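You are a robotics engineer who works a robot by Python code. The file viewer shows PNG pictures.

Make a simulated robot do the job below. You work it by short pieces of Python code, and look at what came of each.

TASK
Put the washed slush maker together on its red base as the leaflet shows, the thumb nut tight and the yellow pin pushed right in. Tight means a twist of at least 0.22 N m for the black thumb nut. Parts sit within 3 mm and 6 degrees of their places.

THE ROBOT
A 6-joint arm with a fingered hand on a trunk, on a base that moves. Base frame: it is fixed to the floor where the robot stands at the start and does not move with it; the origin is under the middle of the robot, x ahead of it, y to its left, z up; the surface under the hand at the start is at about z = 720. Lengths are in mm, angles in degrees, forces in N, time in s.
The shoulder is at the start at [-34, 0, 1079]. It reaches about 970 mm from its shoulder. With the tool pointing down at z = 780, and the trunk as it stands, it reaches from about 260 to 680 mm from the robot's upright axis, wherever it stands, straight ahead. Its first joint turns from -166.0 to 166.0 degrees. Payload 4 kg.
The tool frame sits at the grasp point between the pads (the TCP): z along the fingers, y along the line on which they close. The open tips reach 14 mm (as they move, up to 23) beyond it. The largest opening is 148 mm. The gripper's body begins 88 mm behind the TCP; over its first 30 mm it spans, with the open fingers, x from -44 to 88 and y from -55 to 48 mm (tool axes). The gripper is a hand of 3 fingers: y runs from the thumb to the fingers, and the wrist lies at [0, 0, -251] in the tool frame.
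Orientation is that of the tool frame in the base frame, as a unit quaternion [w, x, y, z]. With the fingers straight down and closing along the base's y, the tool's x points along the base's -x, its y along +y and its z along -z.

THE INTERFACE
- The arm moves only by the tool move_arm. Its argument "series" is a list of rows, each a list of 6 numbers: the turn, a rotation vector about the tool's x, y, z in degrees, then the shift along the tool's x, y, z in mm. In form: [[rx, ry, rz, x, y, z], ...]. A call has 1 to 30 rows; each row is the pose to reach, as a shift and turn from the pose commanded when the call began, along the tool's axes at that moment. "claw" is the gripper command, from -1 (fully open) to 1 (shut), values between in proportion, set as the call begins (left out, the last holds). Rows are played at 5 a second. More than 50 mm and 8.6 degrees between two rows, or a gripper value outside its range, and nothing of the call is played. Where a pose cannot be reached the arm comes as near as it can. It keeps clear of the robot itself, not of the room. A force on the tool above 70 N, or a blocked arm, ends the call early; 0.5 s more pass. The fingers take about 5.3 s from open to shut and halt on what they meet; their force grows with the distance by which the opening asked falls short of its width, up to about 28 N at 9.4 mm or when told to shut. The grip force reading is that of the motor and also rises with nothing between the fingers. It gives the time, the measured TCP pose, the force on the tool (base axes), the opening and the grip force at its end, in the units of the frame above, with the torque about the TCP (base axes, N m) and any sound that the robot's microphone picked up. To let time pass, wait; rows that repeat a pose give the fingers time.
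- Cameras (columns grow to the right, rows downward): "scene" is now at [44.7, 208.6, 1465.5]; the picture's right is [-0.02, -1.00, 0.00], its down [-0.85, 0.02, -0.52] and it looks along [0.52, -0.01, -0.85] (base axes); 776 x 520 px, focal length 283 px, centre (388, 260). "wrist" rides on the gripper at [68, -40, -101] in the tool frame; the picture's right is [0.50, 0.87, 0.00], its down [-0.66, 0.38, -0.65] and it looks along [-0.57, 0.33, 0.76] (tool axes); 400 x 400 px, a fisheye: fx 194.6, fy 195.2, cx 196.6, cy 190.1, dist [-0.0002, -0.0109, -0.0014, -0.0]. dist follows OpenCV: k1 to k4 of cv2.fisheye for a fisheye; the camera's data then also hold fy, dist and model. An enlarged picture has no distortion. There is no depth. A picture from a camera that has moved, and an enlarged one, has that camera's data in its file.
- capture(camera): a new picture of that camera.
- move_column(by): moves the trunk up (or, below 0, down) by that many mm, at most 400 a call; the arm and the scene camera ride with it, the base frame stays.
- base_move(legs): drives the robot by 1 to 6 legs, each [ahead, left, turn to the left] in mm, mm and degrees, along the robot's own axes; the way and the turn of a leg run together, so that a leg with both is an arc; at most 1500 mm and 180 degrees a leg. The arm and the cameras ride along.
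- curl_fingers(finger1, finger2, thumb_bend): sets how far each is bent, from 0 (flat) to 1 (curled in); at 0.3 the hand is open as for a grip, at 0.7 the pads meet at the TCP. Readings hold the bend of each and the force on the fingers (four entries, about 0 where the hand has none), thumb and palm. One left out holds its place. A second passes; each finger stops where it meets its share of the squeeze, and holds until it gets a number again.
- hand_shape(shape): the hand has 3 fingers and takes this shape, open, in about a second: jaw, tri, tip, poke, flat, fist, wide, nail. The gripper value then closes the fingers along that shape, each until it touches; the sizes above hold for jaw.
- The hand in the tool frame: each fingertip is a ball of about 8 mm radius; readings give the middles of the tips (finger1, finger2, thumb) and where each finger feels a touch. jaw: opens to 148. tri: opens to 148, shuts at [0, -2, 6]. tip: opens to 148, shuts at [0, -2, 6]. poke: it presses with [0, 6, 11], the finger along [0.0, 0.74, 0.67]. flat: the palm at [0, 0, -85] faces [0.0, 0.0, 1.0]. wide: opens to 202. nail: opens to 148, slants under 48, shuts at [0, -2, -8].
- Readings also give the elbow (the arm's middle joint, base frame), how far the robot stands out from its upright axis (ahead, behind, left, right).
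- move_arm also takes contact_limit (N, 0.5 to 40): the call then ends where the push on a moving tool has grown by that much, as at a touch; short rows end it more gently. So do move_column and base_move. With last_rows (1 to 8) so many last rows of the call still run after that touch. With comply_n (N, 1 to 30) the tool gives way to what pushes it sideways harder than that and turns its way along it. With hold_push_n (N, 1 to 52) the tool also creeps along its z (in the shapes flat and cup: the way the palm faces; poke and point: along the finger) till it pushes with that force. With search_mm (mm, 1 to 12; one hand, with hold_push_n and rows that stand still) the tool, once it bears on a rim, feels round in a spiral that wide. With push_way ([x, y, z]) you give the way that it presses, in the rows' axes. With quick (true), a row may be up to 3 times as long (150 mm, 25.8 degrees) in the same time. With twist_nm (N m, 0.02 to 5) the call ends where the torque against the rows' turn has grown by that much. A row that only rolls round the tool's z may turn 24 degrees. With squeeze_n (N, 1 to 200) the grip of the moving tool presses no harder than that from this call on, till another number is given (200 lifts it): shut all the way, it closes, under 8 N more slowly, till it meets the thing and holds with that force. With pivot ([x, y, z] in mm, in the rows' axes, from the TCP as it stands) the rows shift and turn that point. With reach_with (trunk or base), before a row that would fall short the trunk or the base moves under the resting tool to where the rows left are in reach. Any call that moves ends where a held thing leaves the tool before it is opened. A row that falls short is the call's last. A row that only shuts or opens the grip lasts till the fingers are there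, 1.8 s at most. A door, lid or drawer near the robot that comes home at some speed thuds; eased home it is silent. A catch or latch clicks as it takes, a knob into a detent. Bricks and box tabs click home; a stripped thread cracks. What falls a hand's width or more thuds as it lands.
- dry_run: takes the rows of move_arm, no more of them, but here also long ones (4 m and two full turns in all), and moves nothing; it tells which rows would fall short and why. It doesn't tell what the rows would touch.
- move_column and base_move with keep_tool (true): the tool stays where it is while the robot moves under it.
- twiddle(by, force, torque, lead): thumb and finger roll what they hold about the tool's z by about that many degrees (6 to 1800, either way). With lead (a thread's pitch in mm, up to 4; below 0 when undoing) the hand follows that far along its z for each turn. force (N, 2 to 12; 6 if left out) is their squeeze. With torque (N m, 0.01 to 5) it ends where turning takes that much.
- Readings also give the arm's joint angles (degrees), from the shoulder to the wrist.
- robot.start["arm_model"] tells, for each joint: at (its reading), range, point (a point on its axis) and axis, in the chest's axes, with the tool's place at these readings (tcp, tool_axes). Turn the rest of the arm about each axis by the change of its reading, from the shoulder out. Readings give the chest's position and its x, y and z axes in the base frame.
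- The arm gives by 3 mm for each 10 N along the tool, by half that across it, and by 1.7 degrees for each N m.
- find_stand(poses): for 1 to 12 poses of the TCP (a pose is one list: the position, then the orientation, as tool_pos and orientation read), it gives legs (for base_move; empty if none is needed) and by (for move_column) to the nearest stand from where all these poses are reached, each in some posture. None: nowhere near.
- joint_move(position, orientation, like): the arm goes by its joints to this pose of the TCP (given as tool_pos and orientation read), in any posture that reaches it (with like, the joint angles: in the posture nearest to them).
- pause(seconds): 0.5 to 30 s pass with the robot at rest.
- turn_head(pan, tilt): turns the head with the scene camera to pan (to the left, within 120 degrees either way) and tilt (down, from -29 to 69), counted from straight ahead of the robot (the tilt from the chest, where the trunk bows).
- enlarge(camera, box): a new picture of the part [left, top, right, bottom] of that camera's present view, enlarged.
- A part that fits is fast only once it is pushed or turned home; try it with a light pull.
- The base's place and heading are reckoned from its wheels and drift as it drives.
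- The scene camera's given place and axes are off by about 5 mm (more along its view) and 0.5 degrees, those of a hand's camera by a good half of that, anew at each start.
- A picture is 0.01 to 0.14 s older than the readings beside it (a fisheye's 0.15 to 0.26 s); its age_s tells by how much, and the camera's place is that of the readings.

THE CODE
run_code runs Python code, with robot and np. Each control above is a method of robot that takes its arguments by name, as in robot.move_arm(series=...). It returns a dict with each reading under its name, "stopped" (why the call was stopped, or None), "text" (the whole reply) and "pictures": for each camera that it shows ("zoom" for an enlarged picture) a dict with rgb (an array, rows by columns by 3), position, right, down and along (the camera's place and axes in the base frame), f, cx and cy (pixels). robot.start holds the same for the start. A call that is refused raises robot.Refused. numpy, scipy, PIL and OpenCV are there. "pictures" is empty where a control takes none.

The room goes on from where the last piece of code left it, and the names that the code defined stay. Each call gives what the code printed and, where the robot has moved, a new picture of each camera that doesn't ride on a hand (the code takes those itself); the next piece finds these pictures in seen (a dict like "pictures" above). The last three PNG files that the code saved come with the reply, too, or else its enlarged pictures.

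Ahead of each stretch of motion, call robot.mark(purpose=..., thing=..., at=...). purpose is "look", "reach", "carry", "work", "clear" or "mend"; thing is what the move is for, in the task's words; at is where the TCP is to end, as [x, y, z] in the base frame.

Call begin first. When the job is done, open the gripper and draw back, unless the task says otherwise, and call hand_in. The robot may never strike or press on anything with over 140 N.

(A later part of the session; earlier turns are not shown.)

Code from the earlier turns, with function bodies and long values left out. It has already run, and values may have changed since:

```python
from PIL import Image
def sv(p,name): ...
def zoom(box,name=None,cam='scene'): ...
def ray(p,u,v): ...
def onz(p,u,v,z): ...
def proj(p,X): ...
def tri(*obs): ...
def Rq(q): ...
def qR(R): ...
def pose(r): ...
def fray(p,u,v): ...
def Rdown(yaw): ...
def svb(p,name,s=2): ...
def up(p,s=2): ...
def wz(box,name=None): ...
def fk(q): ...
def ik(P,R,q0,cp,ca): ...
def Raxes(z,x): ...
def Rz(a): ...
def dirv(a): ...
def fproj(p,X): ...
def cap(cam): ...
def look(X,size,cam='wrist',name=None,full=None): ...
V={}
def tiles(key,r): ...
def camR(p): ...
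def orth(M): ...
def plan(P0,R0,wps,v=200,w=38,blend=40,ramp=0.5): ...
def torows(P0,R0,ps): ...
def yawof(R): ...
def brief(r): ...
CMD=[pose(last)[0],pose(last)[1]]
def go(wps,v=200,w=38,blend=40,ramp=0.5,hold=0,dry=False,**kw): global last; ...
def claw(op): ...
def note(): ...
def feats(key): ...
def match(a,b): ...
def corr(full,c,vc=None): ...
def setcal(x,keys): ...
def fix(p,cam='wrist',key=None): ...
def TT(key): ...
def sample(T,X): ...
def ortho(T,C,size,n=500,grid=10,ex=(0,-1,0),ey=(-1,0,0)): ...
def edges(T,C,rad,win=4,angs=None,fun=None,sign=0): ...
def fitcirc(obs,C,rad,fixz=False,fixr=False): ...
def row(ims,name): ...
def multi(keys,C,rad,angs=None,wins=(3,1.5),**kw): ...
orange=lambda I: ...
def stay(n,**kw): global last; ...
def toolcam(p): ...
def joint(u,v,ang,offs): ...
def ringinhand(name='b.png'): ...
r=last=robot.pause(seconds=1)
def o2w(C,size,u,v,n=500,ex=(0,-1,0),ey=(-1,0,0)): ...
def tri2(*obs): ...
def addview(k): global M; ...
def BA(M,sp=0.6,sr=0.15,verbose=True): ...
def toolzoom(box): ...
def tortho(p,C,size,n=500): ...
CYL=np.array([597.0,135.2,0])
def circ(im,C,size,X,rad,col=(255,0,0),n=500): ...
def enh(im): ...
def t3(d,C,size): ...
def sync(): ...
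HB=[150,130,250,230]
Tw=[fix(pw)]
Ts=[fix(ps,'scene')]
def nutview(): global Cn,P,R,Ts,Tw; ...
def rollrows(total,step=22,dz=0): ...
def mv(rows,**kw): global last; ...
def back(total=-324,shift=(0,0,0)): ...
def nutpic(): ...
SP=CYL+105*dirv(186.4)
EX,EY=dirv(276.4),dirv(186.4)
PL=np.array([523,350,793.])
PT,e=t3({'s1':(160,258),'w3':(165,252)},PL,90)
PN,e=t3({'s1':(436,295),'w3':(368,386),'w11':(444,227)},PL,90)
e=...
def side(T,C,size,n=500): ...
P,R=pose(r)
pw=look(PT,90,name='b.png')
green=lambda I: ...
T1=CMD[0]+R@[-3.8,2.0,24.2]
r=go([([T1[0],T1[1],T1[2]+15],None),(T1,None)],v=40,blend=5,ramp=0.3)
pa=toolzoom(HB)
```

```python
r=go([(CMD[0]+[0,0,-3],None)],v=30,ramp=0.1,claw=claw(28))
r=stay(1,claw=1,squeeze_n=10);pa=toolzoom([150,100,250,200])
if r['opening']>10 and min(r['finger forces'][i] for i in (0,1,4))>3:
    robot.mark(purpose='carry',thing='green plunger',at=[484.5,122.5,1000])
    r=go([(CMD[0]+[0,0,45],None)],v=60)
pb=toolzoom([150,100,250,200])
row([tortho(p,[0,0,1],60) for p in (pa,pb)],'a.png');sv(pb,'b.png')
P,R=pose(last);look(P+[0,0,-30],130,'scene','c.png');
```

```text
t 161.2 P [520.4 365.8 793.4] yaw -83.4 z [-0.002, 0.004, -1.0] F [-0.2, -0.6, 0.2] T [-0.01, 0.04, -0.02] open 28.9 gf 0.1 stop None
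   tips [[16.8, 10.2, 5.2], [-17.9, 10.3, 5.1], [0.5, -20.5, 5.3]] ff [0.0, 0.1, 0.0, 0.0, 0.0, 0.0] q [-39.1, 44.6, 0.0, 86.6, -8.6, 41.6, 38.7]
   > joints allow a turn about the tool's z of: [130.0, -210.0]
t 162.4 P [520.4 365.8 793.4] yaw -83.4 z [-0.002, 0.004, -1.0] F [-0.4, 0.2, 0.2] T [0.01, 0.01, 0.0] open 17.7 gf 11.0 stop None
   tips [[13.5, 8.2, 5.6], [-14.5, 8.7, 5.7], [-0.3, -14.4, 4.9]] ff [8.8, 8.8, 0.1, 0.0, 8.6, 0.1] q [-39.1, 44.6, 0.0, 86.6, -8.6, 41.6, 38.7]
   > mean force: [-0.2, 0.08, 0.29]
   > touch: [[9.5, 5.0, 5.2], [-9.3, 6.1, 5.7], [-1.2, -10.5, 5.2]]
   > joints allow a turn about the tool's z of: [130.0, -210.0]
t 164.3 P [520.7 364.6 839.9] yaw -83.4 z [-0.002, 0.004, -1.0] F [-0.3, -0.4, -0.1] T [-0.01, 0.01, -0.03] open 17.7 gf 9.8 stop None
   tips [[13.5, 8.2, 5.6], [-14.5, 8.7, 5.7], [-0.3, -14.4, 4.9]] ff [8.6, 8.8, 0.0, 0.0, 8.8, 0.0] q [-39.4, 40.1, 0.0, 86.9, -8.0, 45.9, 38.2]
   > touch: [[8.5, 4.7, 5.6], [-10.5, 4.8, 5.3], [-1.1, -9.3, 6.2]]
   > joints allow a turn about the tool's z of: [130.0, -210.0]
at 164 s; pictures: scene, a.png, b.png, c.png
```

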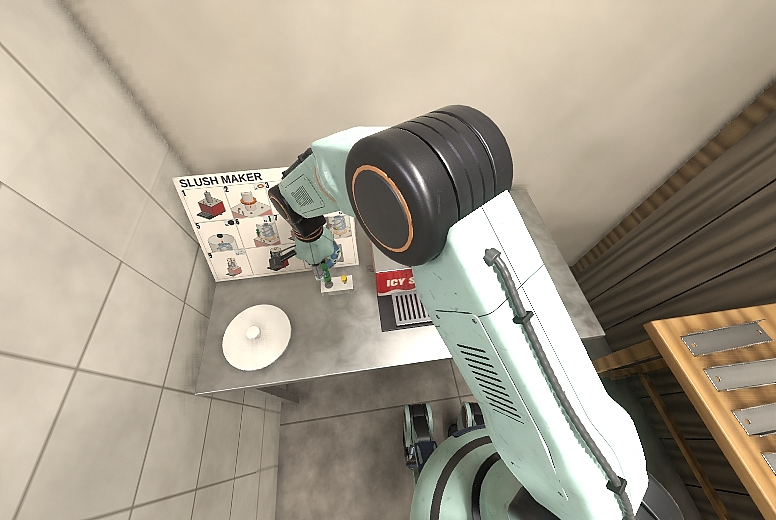

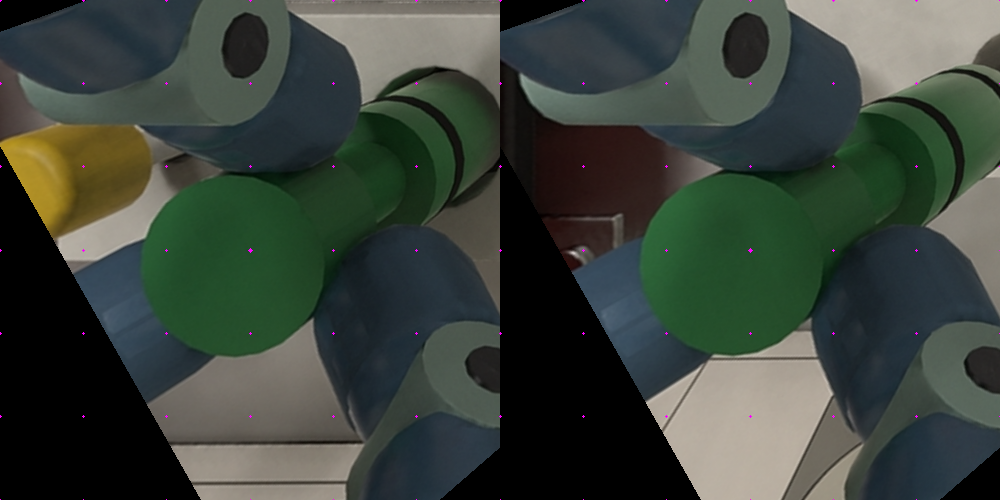

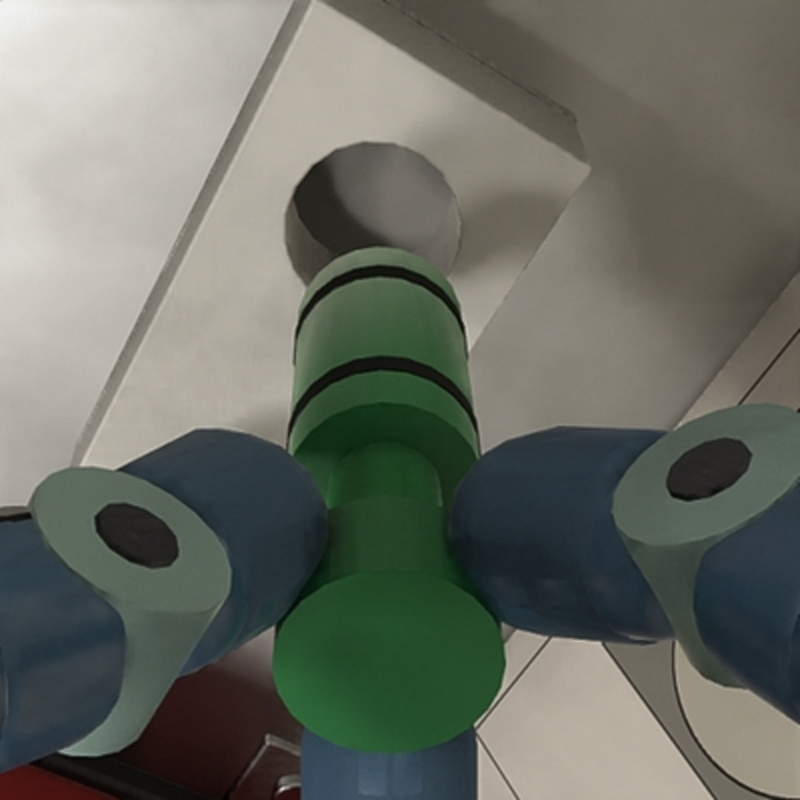

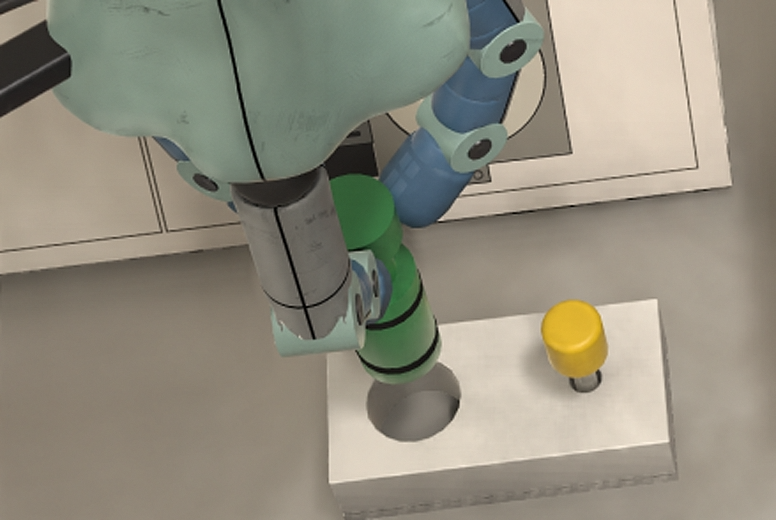

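```python
TU=CYL+113.3*EY+0.5*EX
r=go([([492,322,1000],None),([468,205,1072],None),(TU+[0,0,1070],None),(TU+[0,0,1064],None)],v=170,blend=20,ramp=0.6)
def plview():
    global Tw,Ts,P,R
    w=note();P,R=pose(last)
    pw=look(TU+[0,0,(P[2]+930)/2-10],100,name='b.png');ps=look(TU+[0,0,(P[2]+930)/2],130,'scene','c.png')
    Tw=[fix(pw)];Ts=[fix(ps,'scene')]
    ims=[np.concatenate([ortho(T,TU+[0,0,z],50,400,ex=EX,ey=EY) for z in (P[2]+1.7,P[2]-70.5,982.5,938)],1) for T in (Tw,Ts)]
    Image.fromarray(np.concatenate(ims,0)).save('a.png')
plview()
```

```text
t 167.7 P [ 482.2  123.2 1062.1] yaw -83.4 z [-0.002, 0.004, -1.0] F [0.0, 0.6, -0.7] T [0.02, 0.01, 0.0] open 17.7 gf 10.2 stop None
   tips [[13.5, 8.2, 5.6], [-14.5, 8.7, 5.7], [-0.3, -14.4, 4.9]] ff [8.5, 8.8, 0.0, 0.1, 8.7, 0.1] q [-18.4, 1.0, 0.0, 107.8, -3.0, 62.2, 13.1]
   > touch: [[8.9, 5.4, 4.8], [-10.6, 5.6, 4.7], [-1.2, -10.6, 4.9]]
   > joints allow a turn about the tool's z of: [160.0, -180.0]
cam in tool (read) [  69.5  -39.6 -100.3] (cmd) [ 70.2 -41.9 -98.7]
at 168 s; pictures: scene, b.png, c.png, a.png
```

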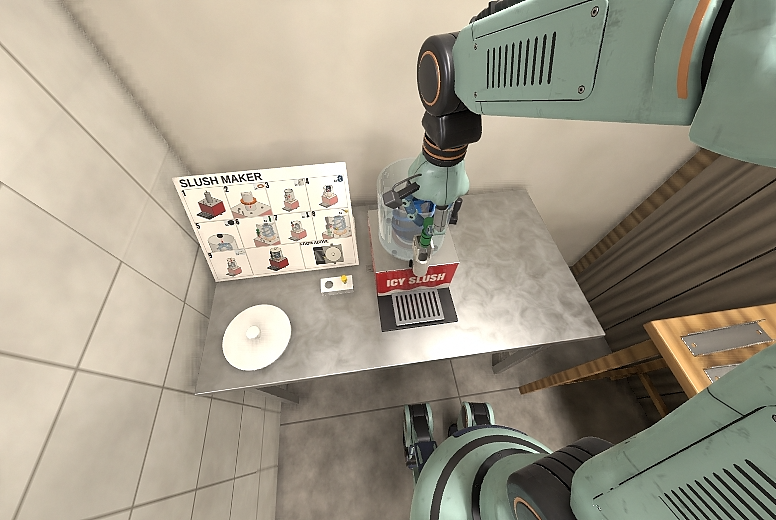

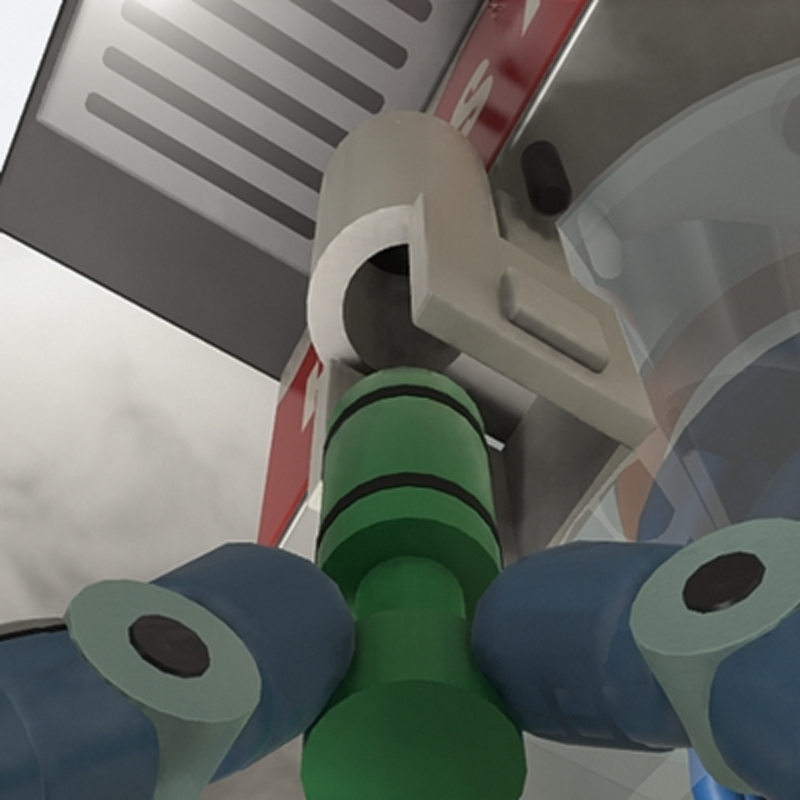

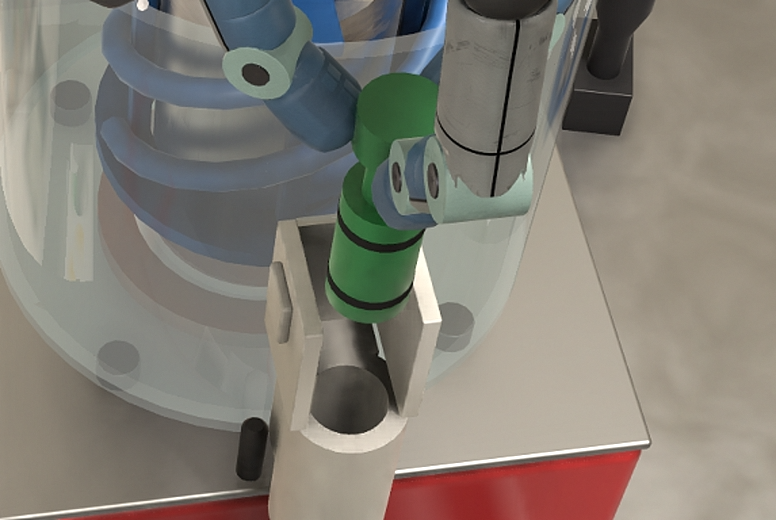

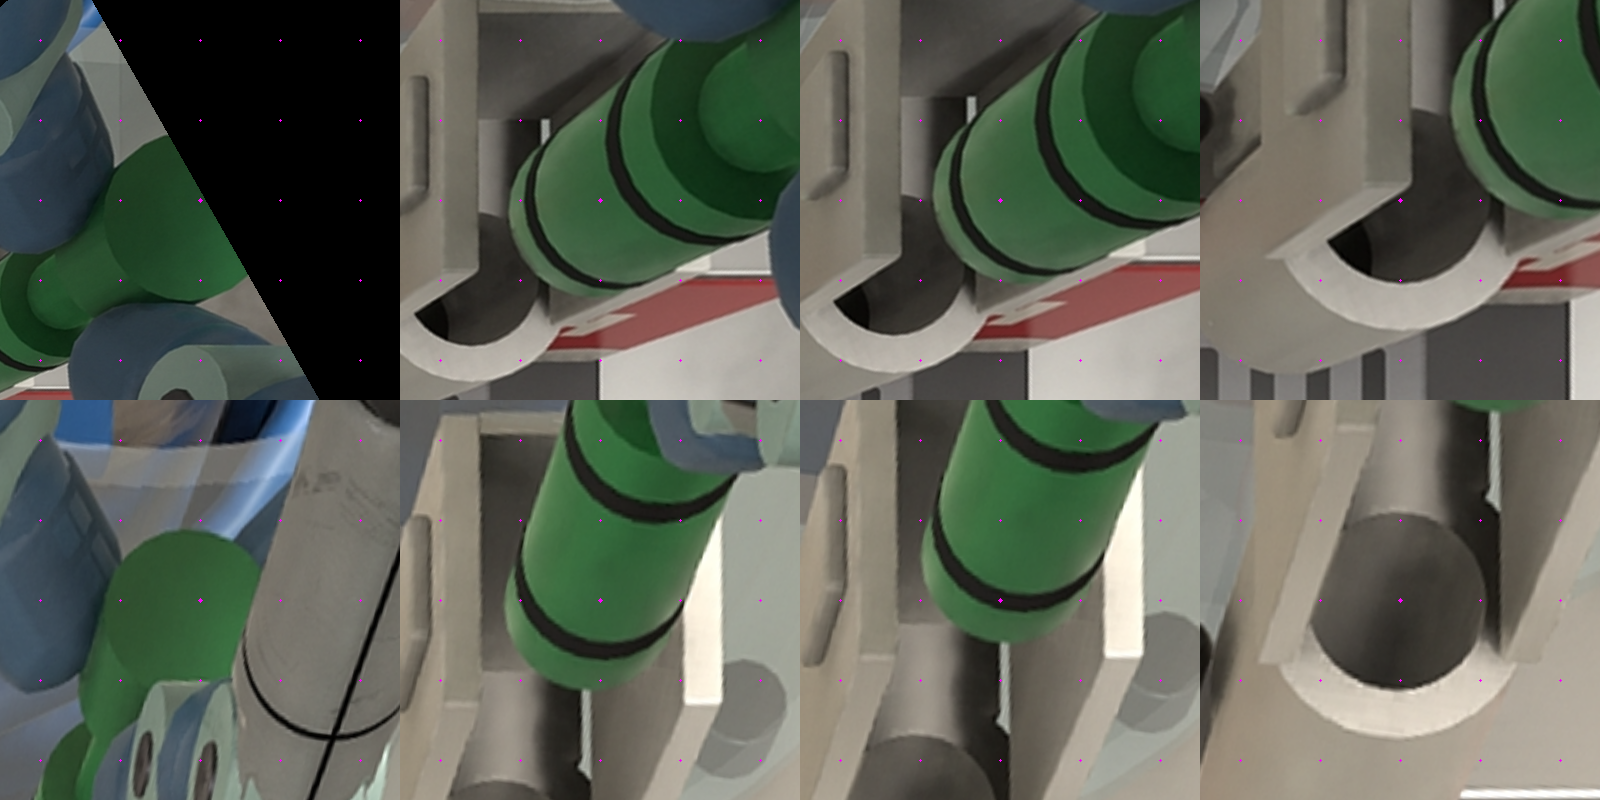

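```python
T1=CMD[0]+1.35*EX-1.8*EY
r=go([(T1+[0,0,-5],None),(T1+[0,0,-48],None)],v=25,blend=2,ramp=0.2,contact_limit=2.5)
plview()
```

```text
t 170.2 P [ 486.   122.4 1013.4] yaw -83.4 z [-0.002, 0.004, -1.0] F [-0.7, 0.3, -0.4] T [0.03, 0.0, 0.01] open 18.6 gf 10.0 stop None
   tips [[13.5, 8.2, 5.6], [-15.1, 7.4, 4.7], [-0.3, -14.4, 4.9]] ff [8.6, 8.6, 0.0, 0.1, 8.9, 0.0] q [-17.8, 4.4, 0.0, 111.8, -3.2, 54.7, 13.0]
   > touch: [[8.8, 5.3, 5.7], [-10.2, 5.3, 4.9], [-0.8, -9.8, 4.3]]
   > joints allow a turn about the tool's z of: [160.0, -180.0]
cam in tool (read) [  69.9  -41.4 -103.8] (cmd) [  70.8  -41.8 -101.5]
at 170 s; pictures: scene, b.png, c.png, a.png
```

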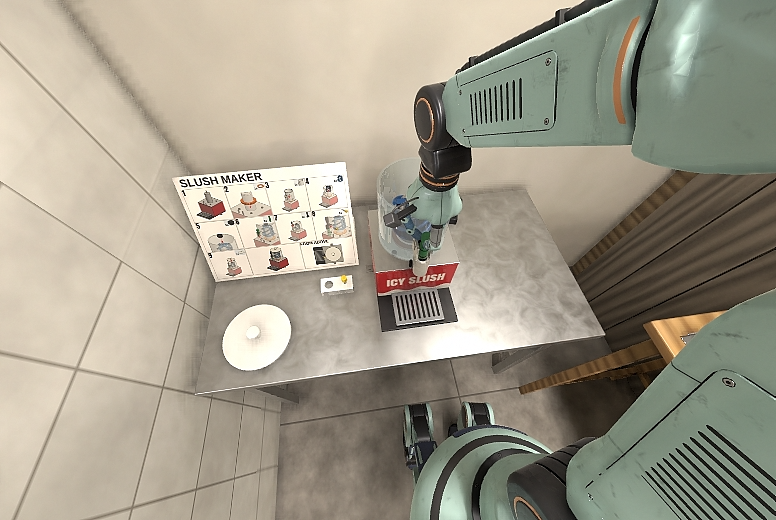

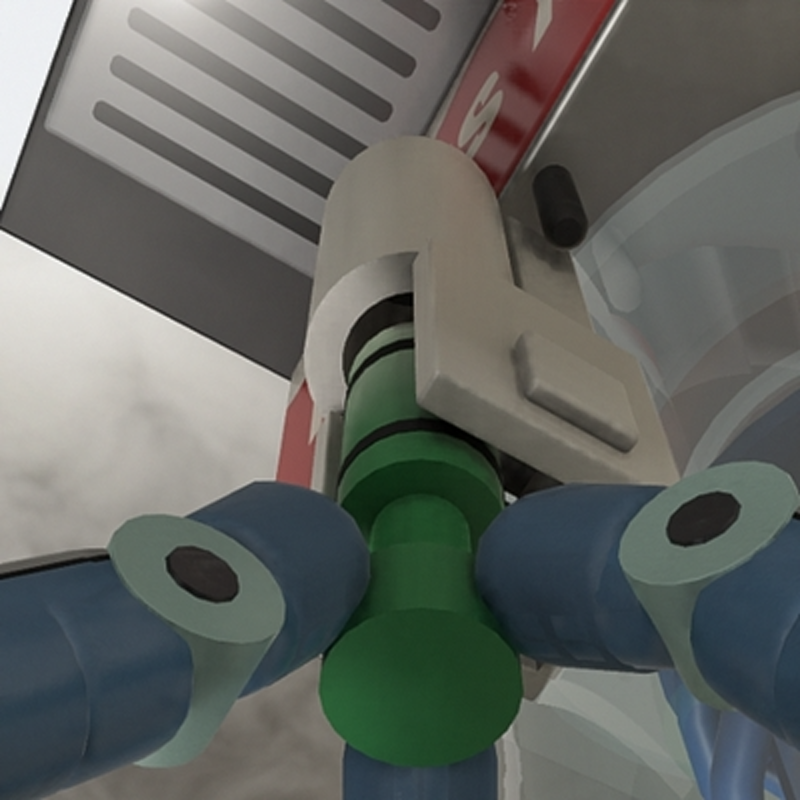

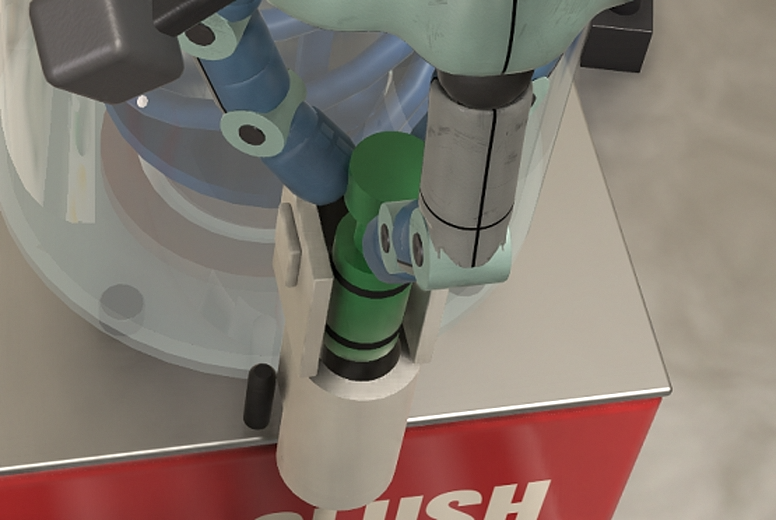

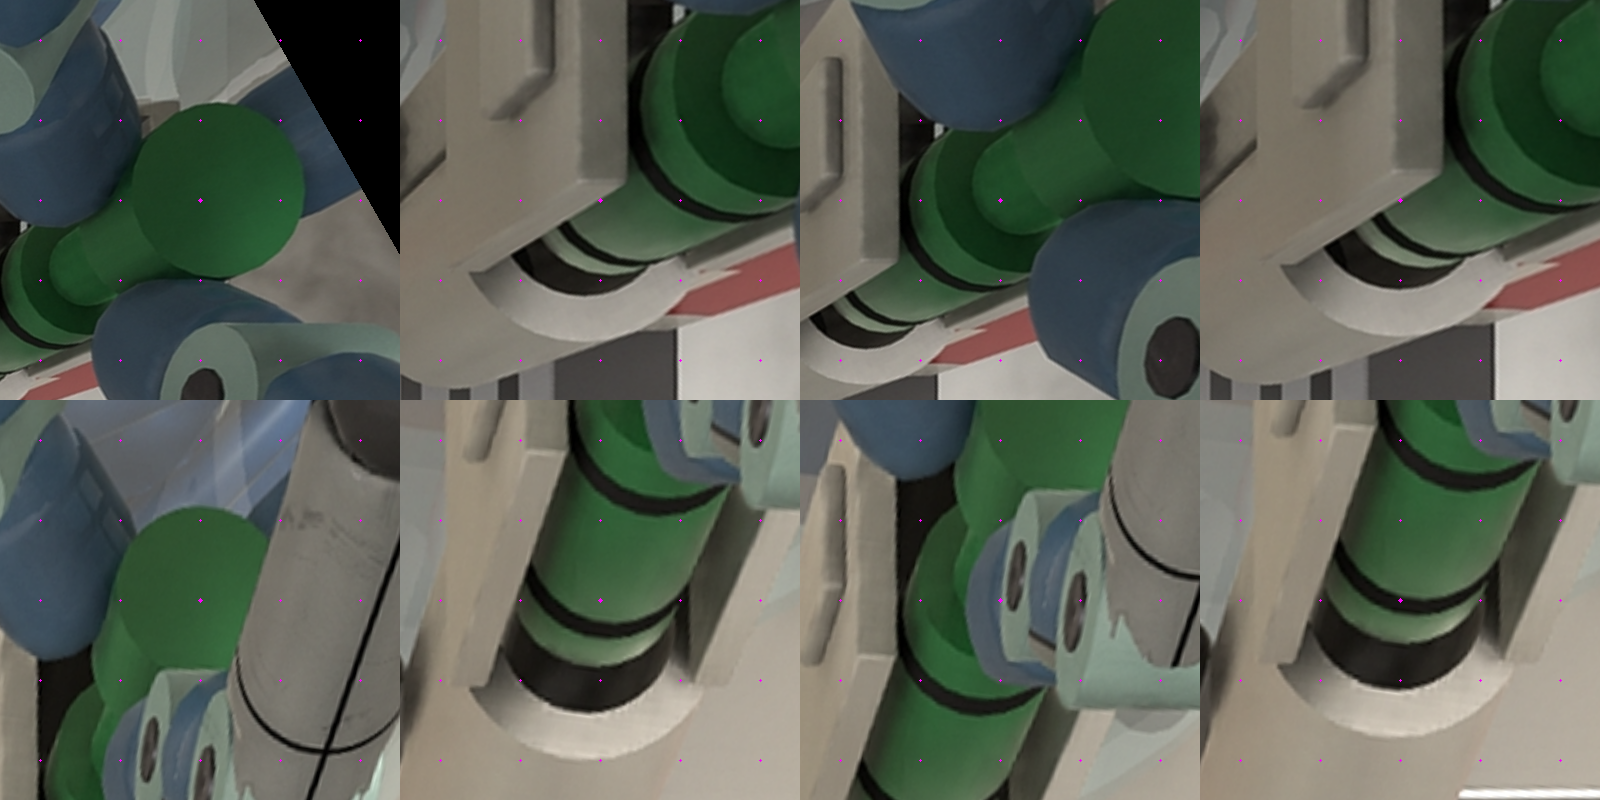

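```python
T1=CMD[0]+0.5*EY
r=go([(T1+[0,0,-2],None),(T1+[0,0,-17],None)],v=10,blend=1,ramp=0.2,contact_limit=2.5)
plview()
```

```text
t 172.4 P [484.7 122.2 998.8] yaw -83.4 z [0.001, 0.001, -1.0] F [-0.7, -0.9, 0.3] T [-0.05, -0.04, -0.03] open 18.4 gf 9.6 stop None
   tips [[13.5, 8.2, 5.6], [-15.1, 7.4, 4.7], [-0.5, -15.8, 4.9]] ff [8.6, 10.0, 0.1, 0.1, 9.1, 0.0] q [-17.7, 5.6, 0.0, 113.2, -3.4, 52.1, 13.1]
   > touch: [[8.8, 5.2, 4.7], [-11.1, 4.7, 6.0], [-1.3, -9.8, 4.9]]
   > joints allow a turn about the tool's z of: [160.0, -180.0]
cam in tool (read) [  68.9  -38.8 -101.2] (cmd) [  70.1  -40.3 -101. ]
at 172 s; pictures: scene, b.png, c.png, a.png
```

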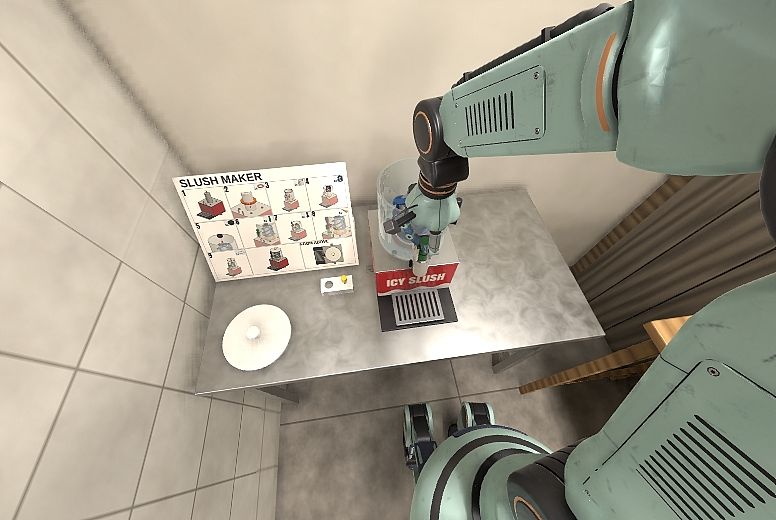

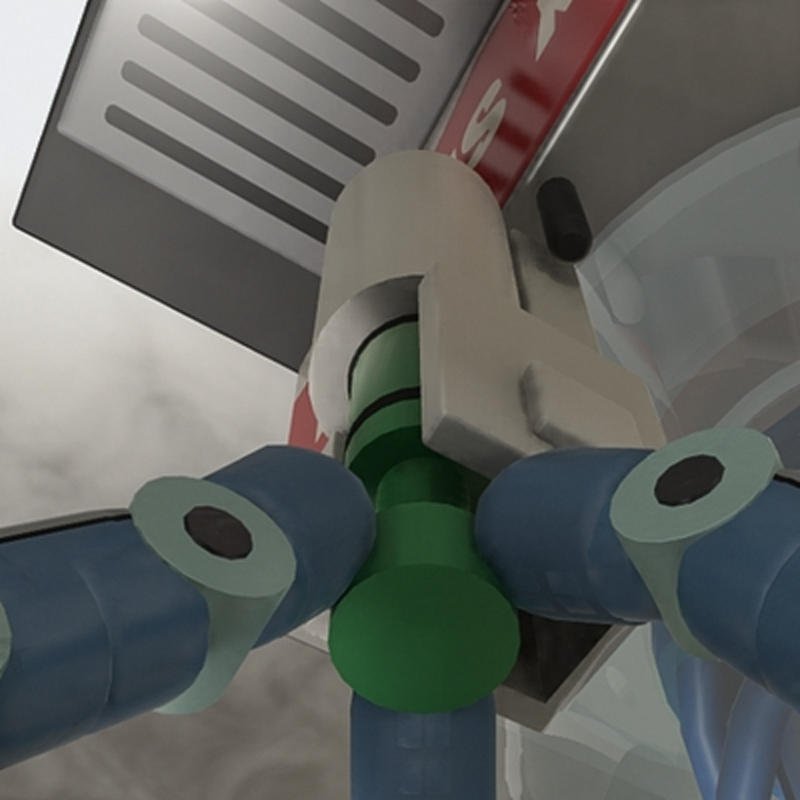

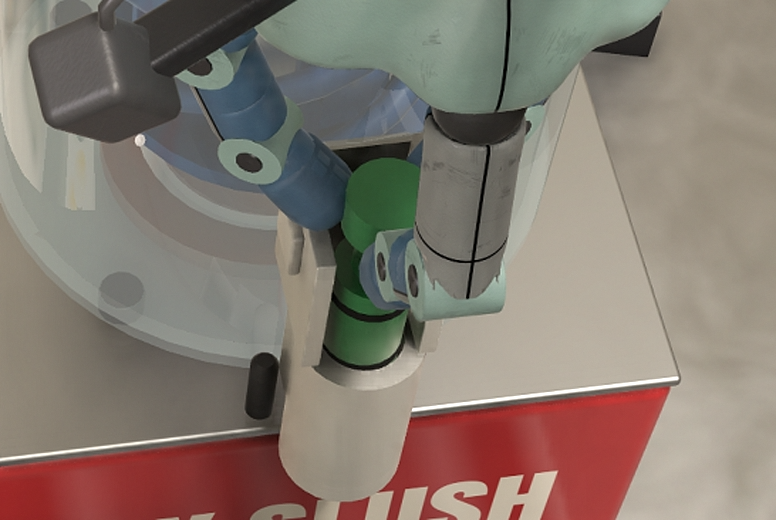

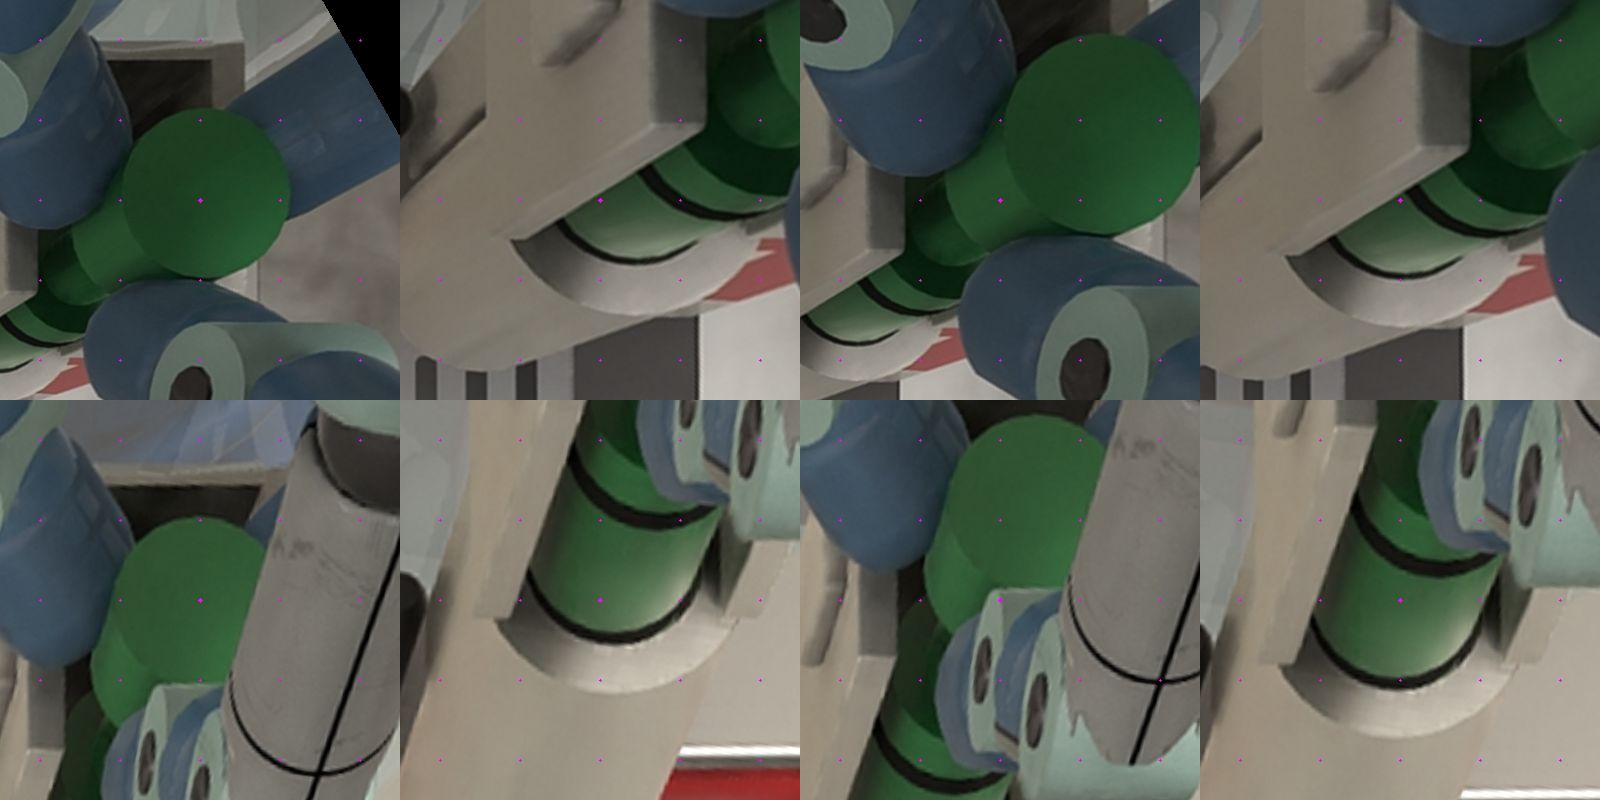

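```python
robot.mark(purpose='clear',thing='green plunger',at=[475,115,1060])
r=stay(1,claw=claw(32))
plview()
```

```text
t 173.7 P [484.3 122.6 998.7] yaw -83.4 z [0.001, 0.001, -1.0] F [-1.7, 1.0, 3.1] T [-0.02, -0.06, 0.02] open 35.2 gf 0.1 stop None
   tips [[23.5, 13.3, 6.8], [-21.5, 12.9, 4.2], [-0.6, -24.2, 5.9]] ff [0.0, 3.4, 0.0, 0.0, 0.0, 0.0] q [-17.8, 5.6, 0.0, 113.3, -3.4, 52.1, 13.2]
   > mean force: [-0.38, -0.09, 1.98]
   > touch: [-, [-18.7, 16.3, 14.1], -]
   > joints allow a turn about the tool's z of: [160.0, -180.0]
cam in tool (read) [  69.2  -39.4 -100.8] (cmd) [  70.8  -41.3 -100.5]
at 174 s; pictures: scene, b.png, c.png, a.png
```

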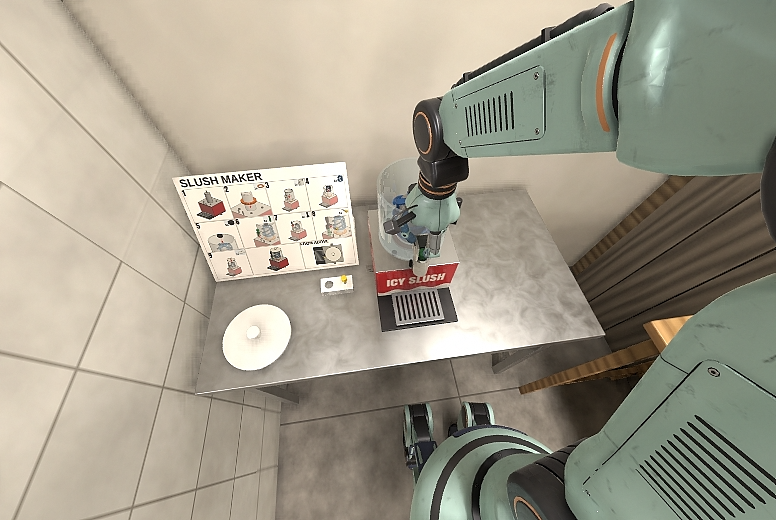

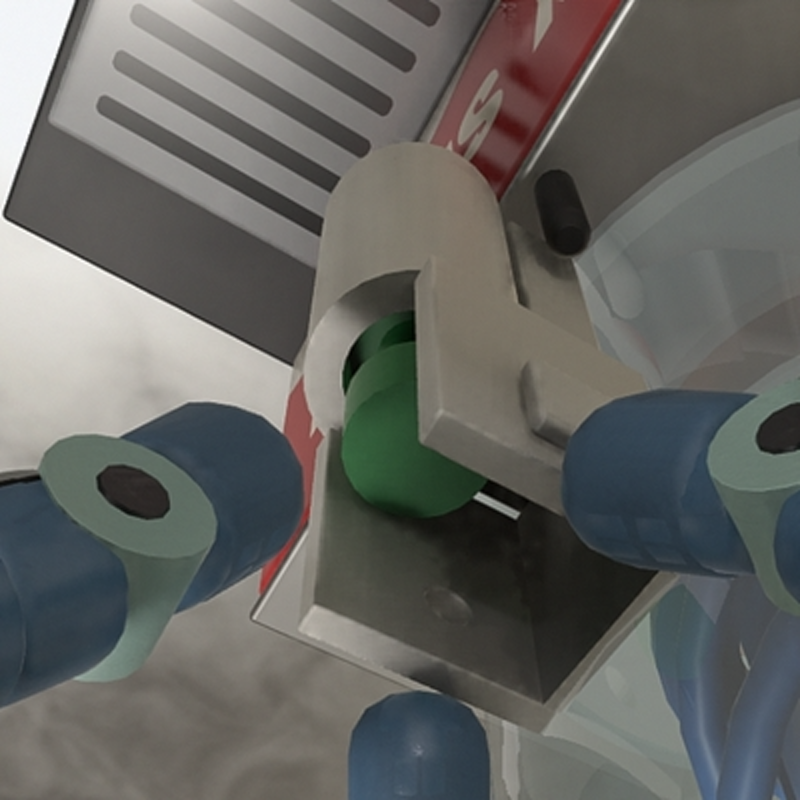

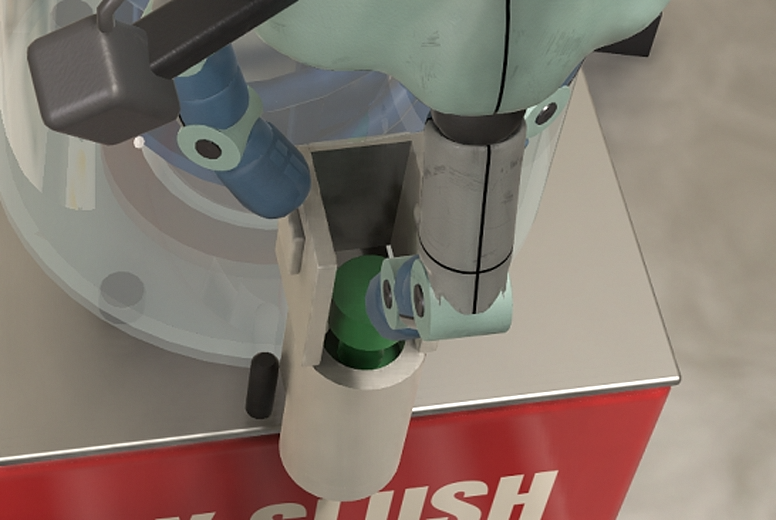

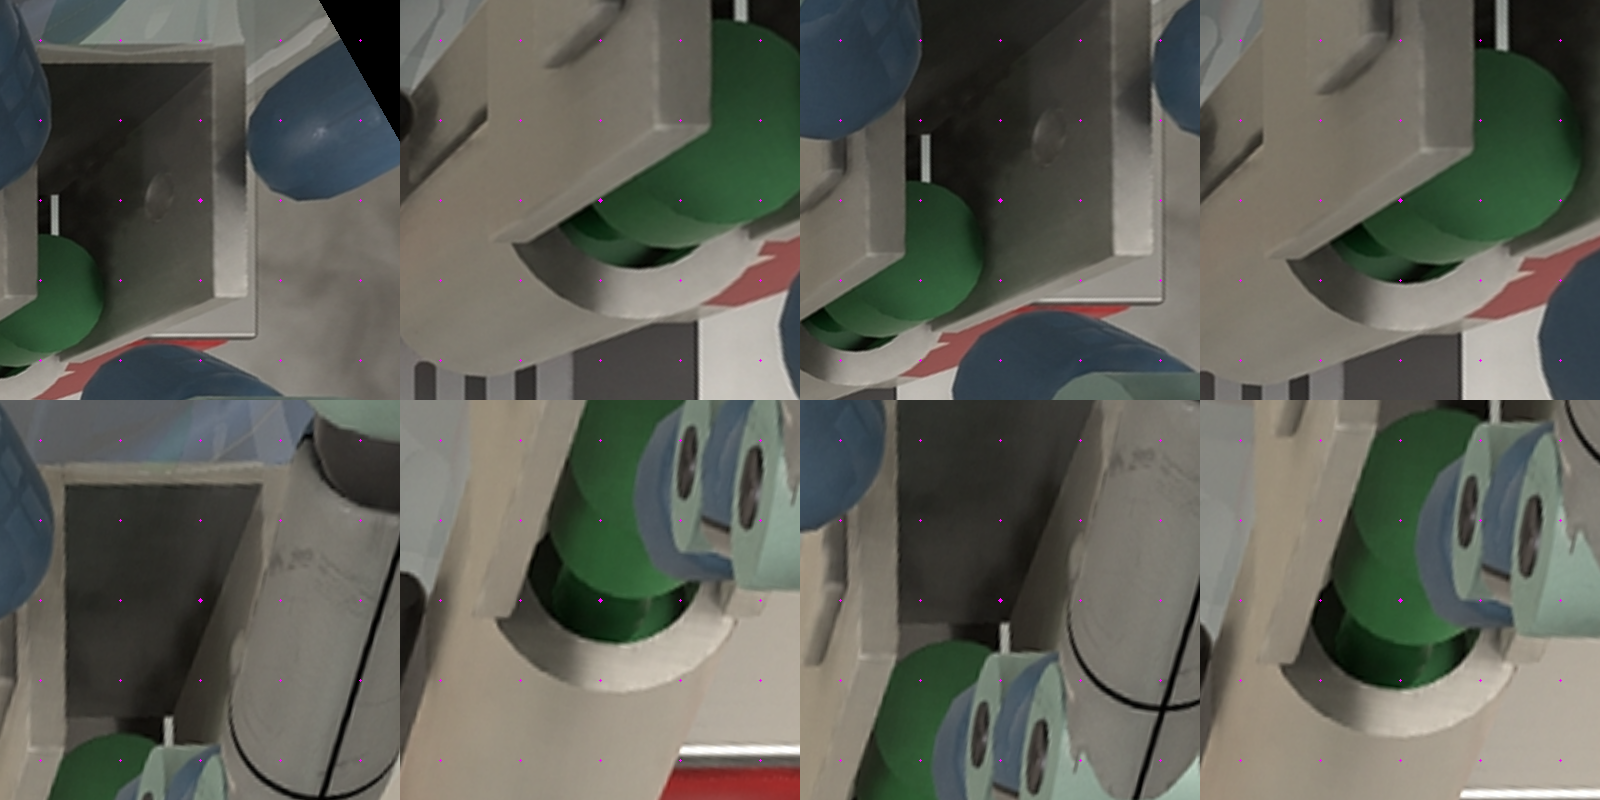

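```python
LV=np.array([760,-22,742.])
V['s12']=dict(full=cap('scene'),T=[look(LV+[0,0,30],140,'scene','c.png')],cam='scene')
row([enh(ortho(TT(k),LV,70)) for k in ['s1','w1','w7']],'a.png')
row([ortho(TT(k),LV+[0,0,78],70) for k in ['s1','w1','w6']],'b.png')
```

```text
at 174 s; pictures: c.png, a.png, b.png
```

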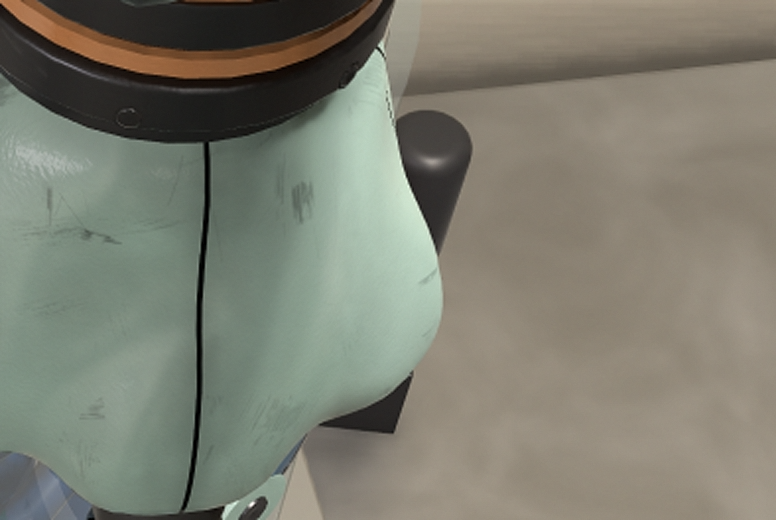

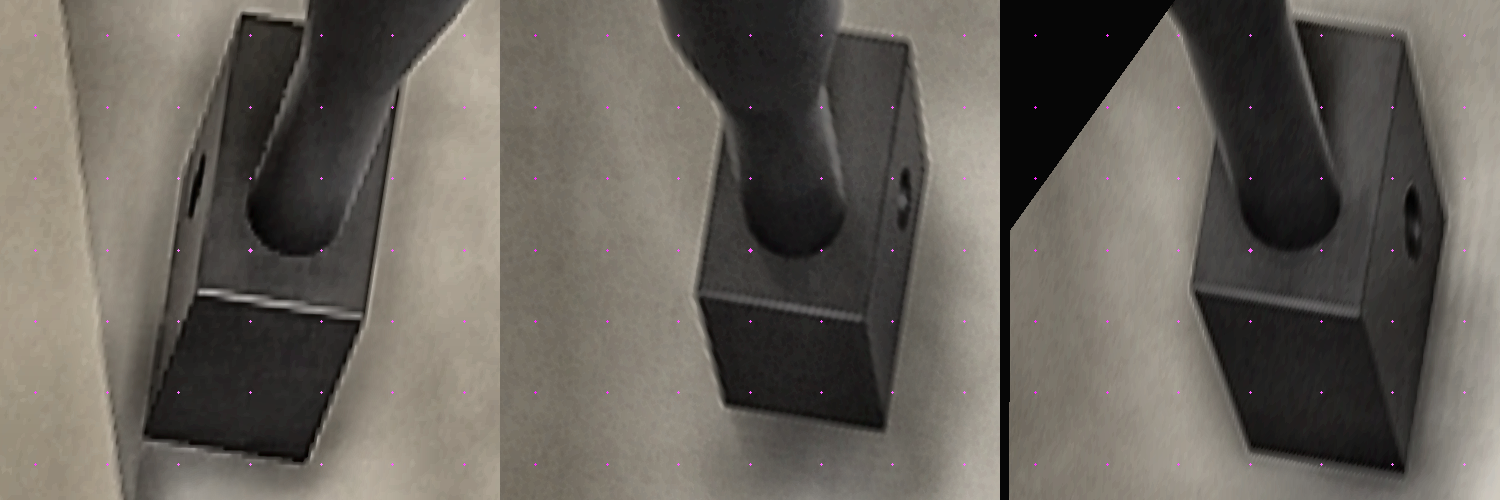

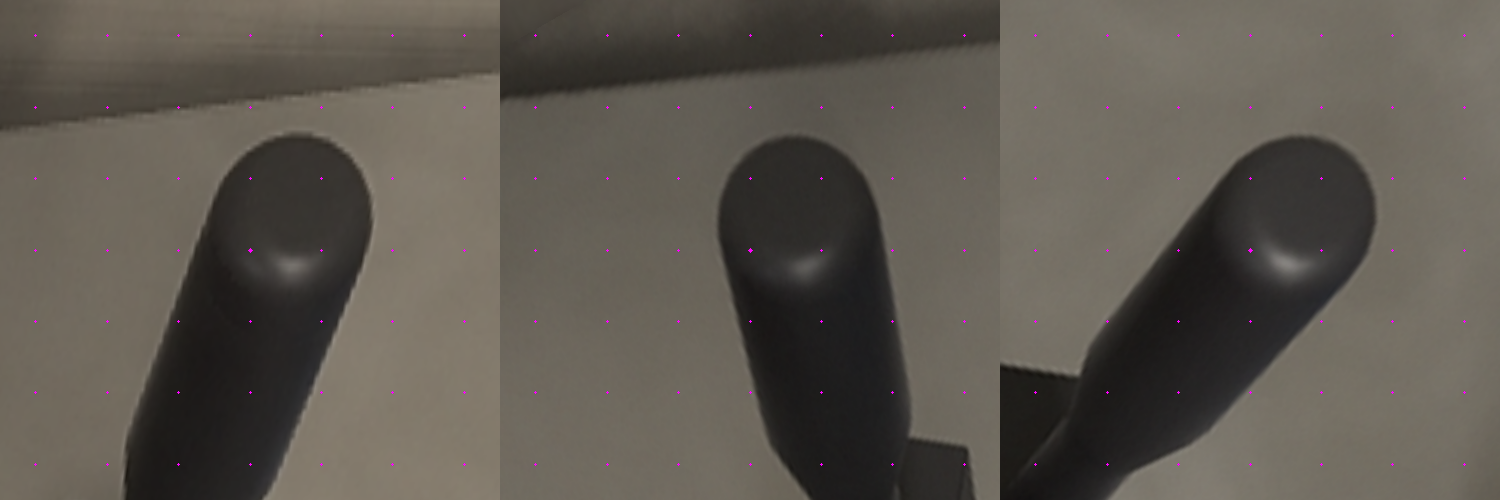

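```python
L={}
for n,d in {'FL':{'s1':(198,291),'w1':(199,295),'w7':(195,289)},'FR':{'s1':(363,317),'w1':(364,319),'w7':(360,315)},'BR':{'w1':(408,42),'w7':(405,38)},
 'FLb':{'s1':(144,438),'w1':(226,405),'w7':(251,450)},'FRb':{'s1':(306,462),'w1':(385,431),'w7':(405,473)},'hole':{'w1':(403,199),'w7':(413,221)},'stem':{'s1':(296,206),'w1':(294,208),'w7':(290,202)}}.items():
    L[n],e=t3(d,LV,70);print(n,L[n],e)
L['top'],e=t3({'s1':(298,202),'w1':(296,205),'w6':(304,205)},LV+[0,0,78],70);print(L['top'],e)
ax=L['BR']-L['FR'];ax[2]=0;print(np.linalg.norm(ax),np.degrees(np.arctan2(ax[1],ax[0])),np.degrees(np.arctan2(*(L['FL']-L['FR'])[[1,0]])),np.linalg.norm(L['FL']-L['FR']));ax/=np.linalg.norm(ax)
print('hole from front',(L['hole']-L['FR'])@ax,'stem',(L['stem']-L['FR'])@ax)
o=Tw[0]['position'];X=o2w(TU+[0,0,982.5],50,1049,137,400,EX,EY);d=X-o;Hh=o+d*((TU+14.2*EX-o)@EX)/(d@EX);print('cheek hole',Hh,(Hh-CYL)@EY)
go([([478,118,1075],None),([600,-30,1075],Rdown(-92)),([755,-30,920],Rdown(-99)),([766,-28,812],None)],dry=True)
```

```text
FL [753.6 -14.7 742.6] [0.2 0.4 0.2]
FR [750.1 -37.7 742.6] [0.1 0.3 0.2]
BR [787.8 -44.2 743.8] [0.1 0.1]
FLb [753.3 -14.5 717.8] [0.2 0.3 0.3]
FRb [749.5 -37.9 718. ] [0.2 0.4 0.3]
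hole [773.7 -42.4 732.4] [0. 0.]
stem [765.1 -28.1 743.3] [0.1 0.2 0.2]
[765.4 -28.5 821.3] [0.3 0.2 0.2]
38.204588123137285 -9.762183482936369 81.38020596790895 23.33138018466144
hole from front 23.97614523829287 stem 13.154125207006858
cheek hole [499.2 109.4 969.6] 100.02994575291456
18 every row is in reach
fingertips at the last pose, as now bent (base frame): [[781.0, -5.0, 803.0], [774.0, -49.0, 804.0], [740.0, -22.0, 803.0]]
at 174 s; pictures: scene
```

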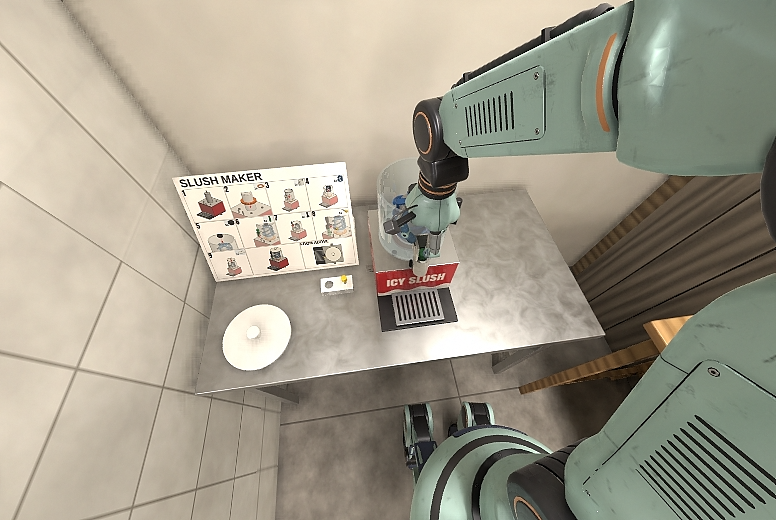

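```python
robot.mark(purpose='reach',thing='black tap lever',at=[765.3,-28.3,813])
r=go([([482,122,1030],None),([478,110,1078],None),([570,-15,1078],Rdown(-90)),([700,-30,1040],Rdown(-96)),([760,-29,950],Rdown(-99)),([765.3,-28.3,848],None)],blend=22,claw=claw(40))
w=note();P,R=pose(r)
pw=look(L['top']+[0,0,-25],110,name='b.png');ps=look(L['top'],140,'scene','c.png')
row([tortho(toolcam(pw),[0,0,P[2]-821],50),enh(tortho(toolcam(pw),[0,10,P[2]-743],70))],'a.png')
```

```text
t 177.8 P [763.3 -25.  844.6] yaw -99.1 z [-0.004, 0.005, -1.0] F [0.0, -0.1, 0.8] T [0.01, -0.02, -0.02] open 40.5 gf 0.1 stop None
   tips [[24.3, 14.8, 5.9], [-24.9, 13.7, 5.2], [-0.3, -28.4, 6.3]] ff [0.0, 0.1, 0.0, 0.1, 0.1, 0.1] q [2.4, 56.6, 0.0, 46.8, 0.8, 67.3, 6.5]
   > joints allow a turn about the tool's z of: [160.0, -170.0]
cam in tool (read) [  68.8  -39.9 -102.6] (cmd) [ 71.4 -41.8 -99.6]
at 178 s; pictures: scene, b.png, c.png, a.png
```

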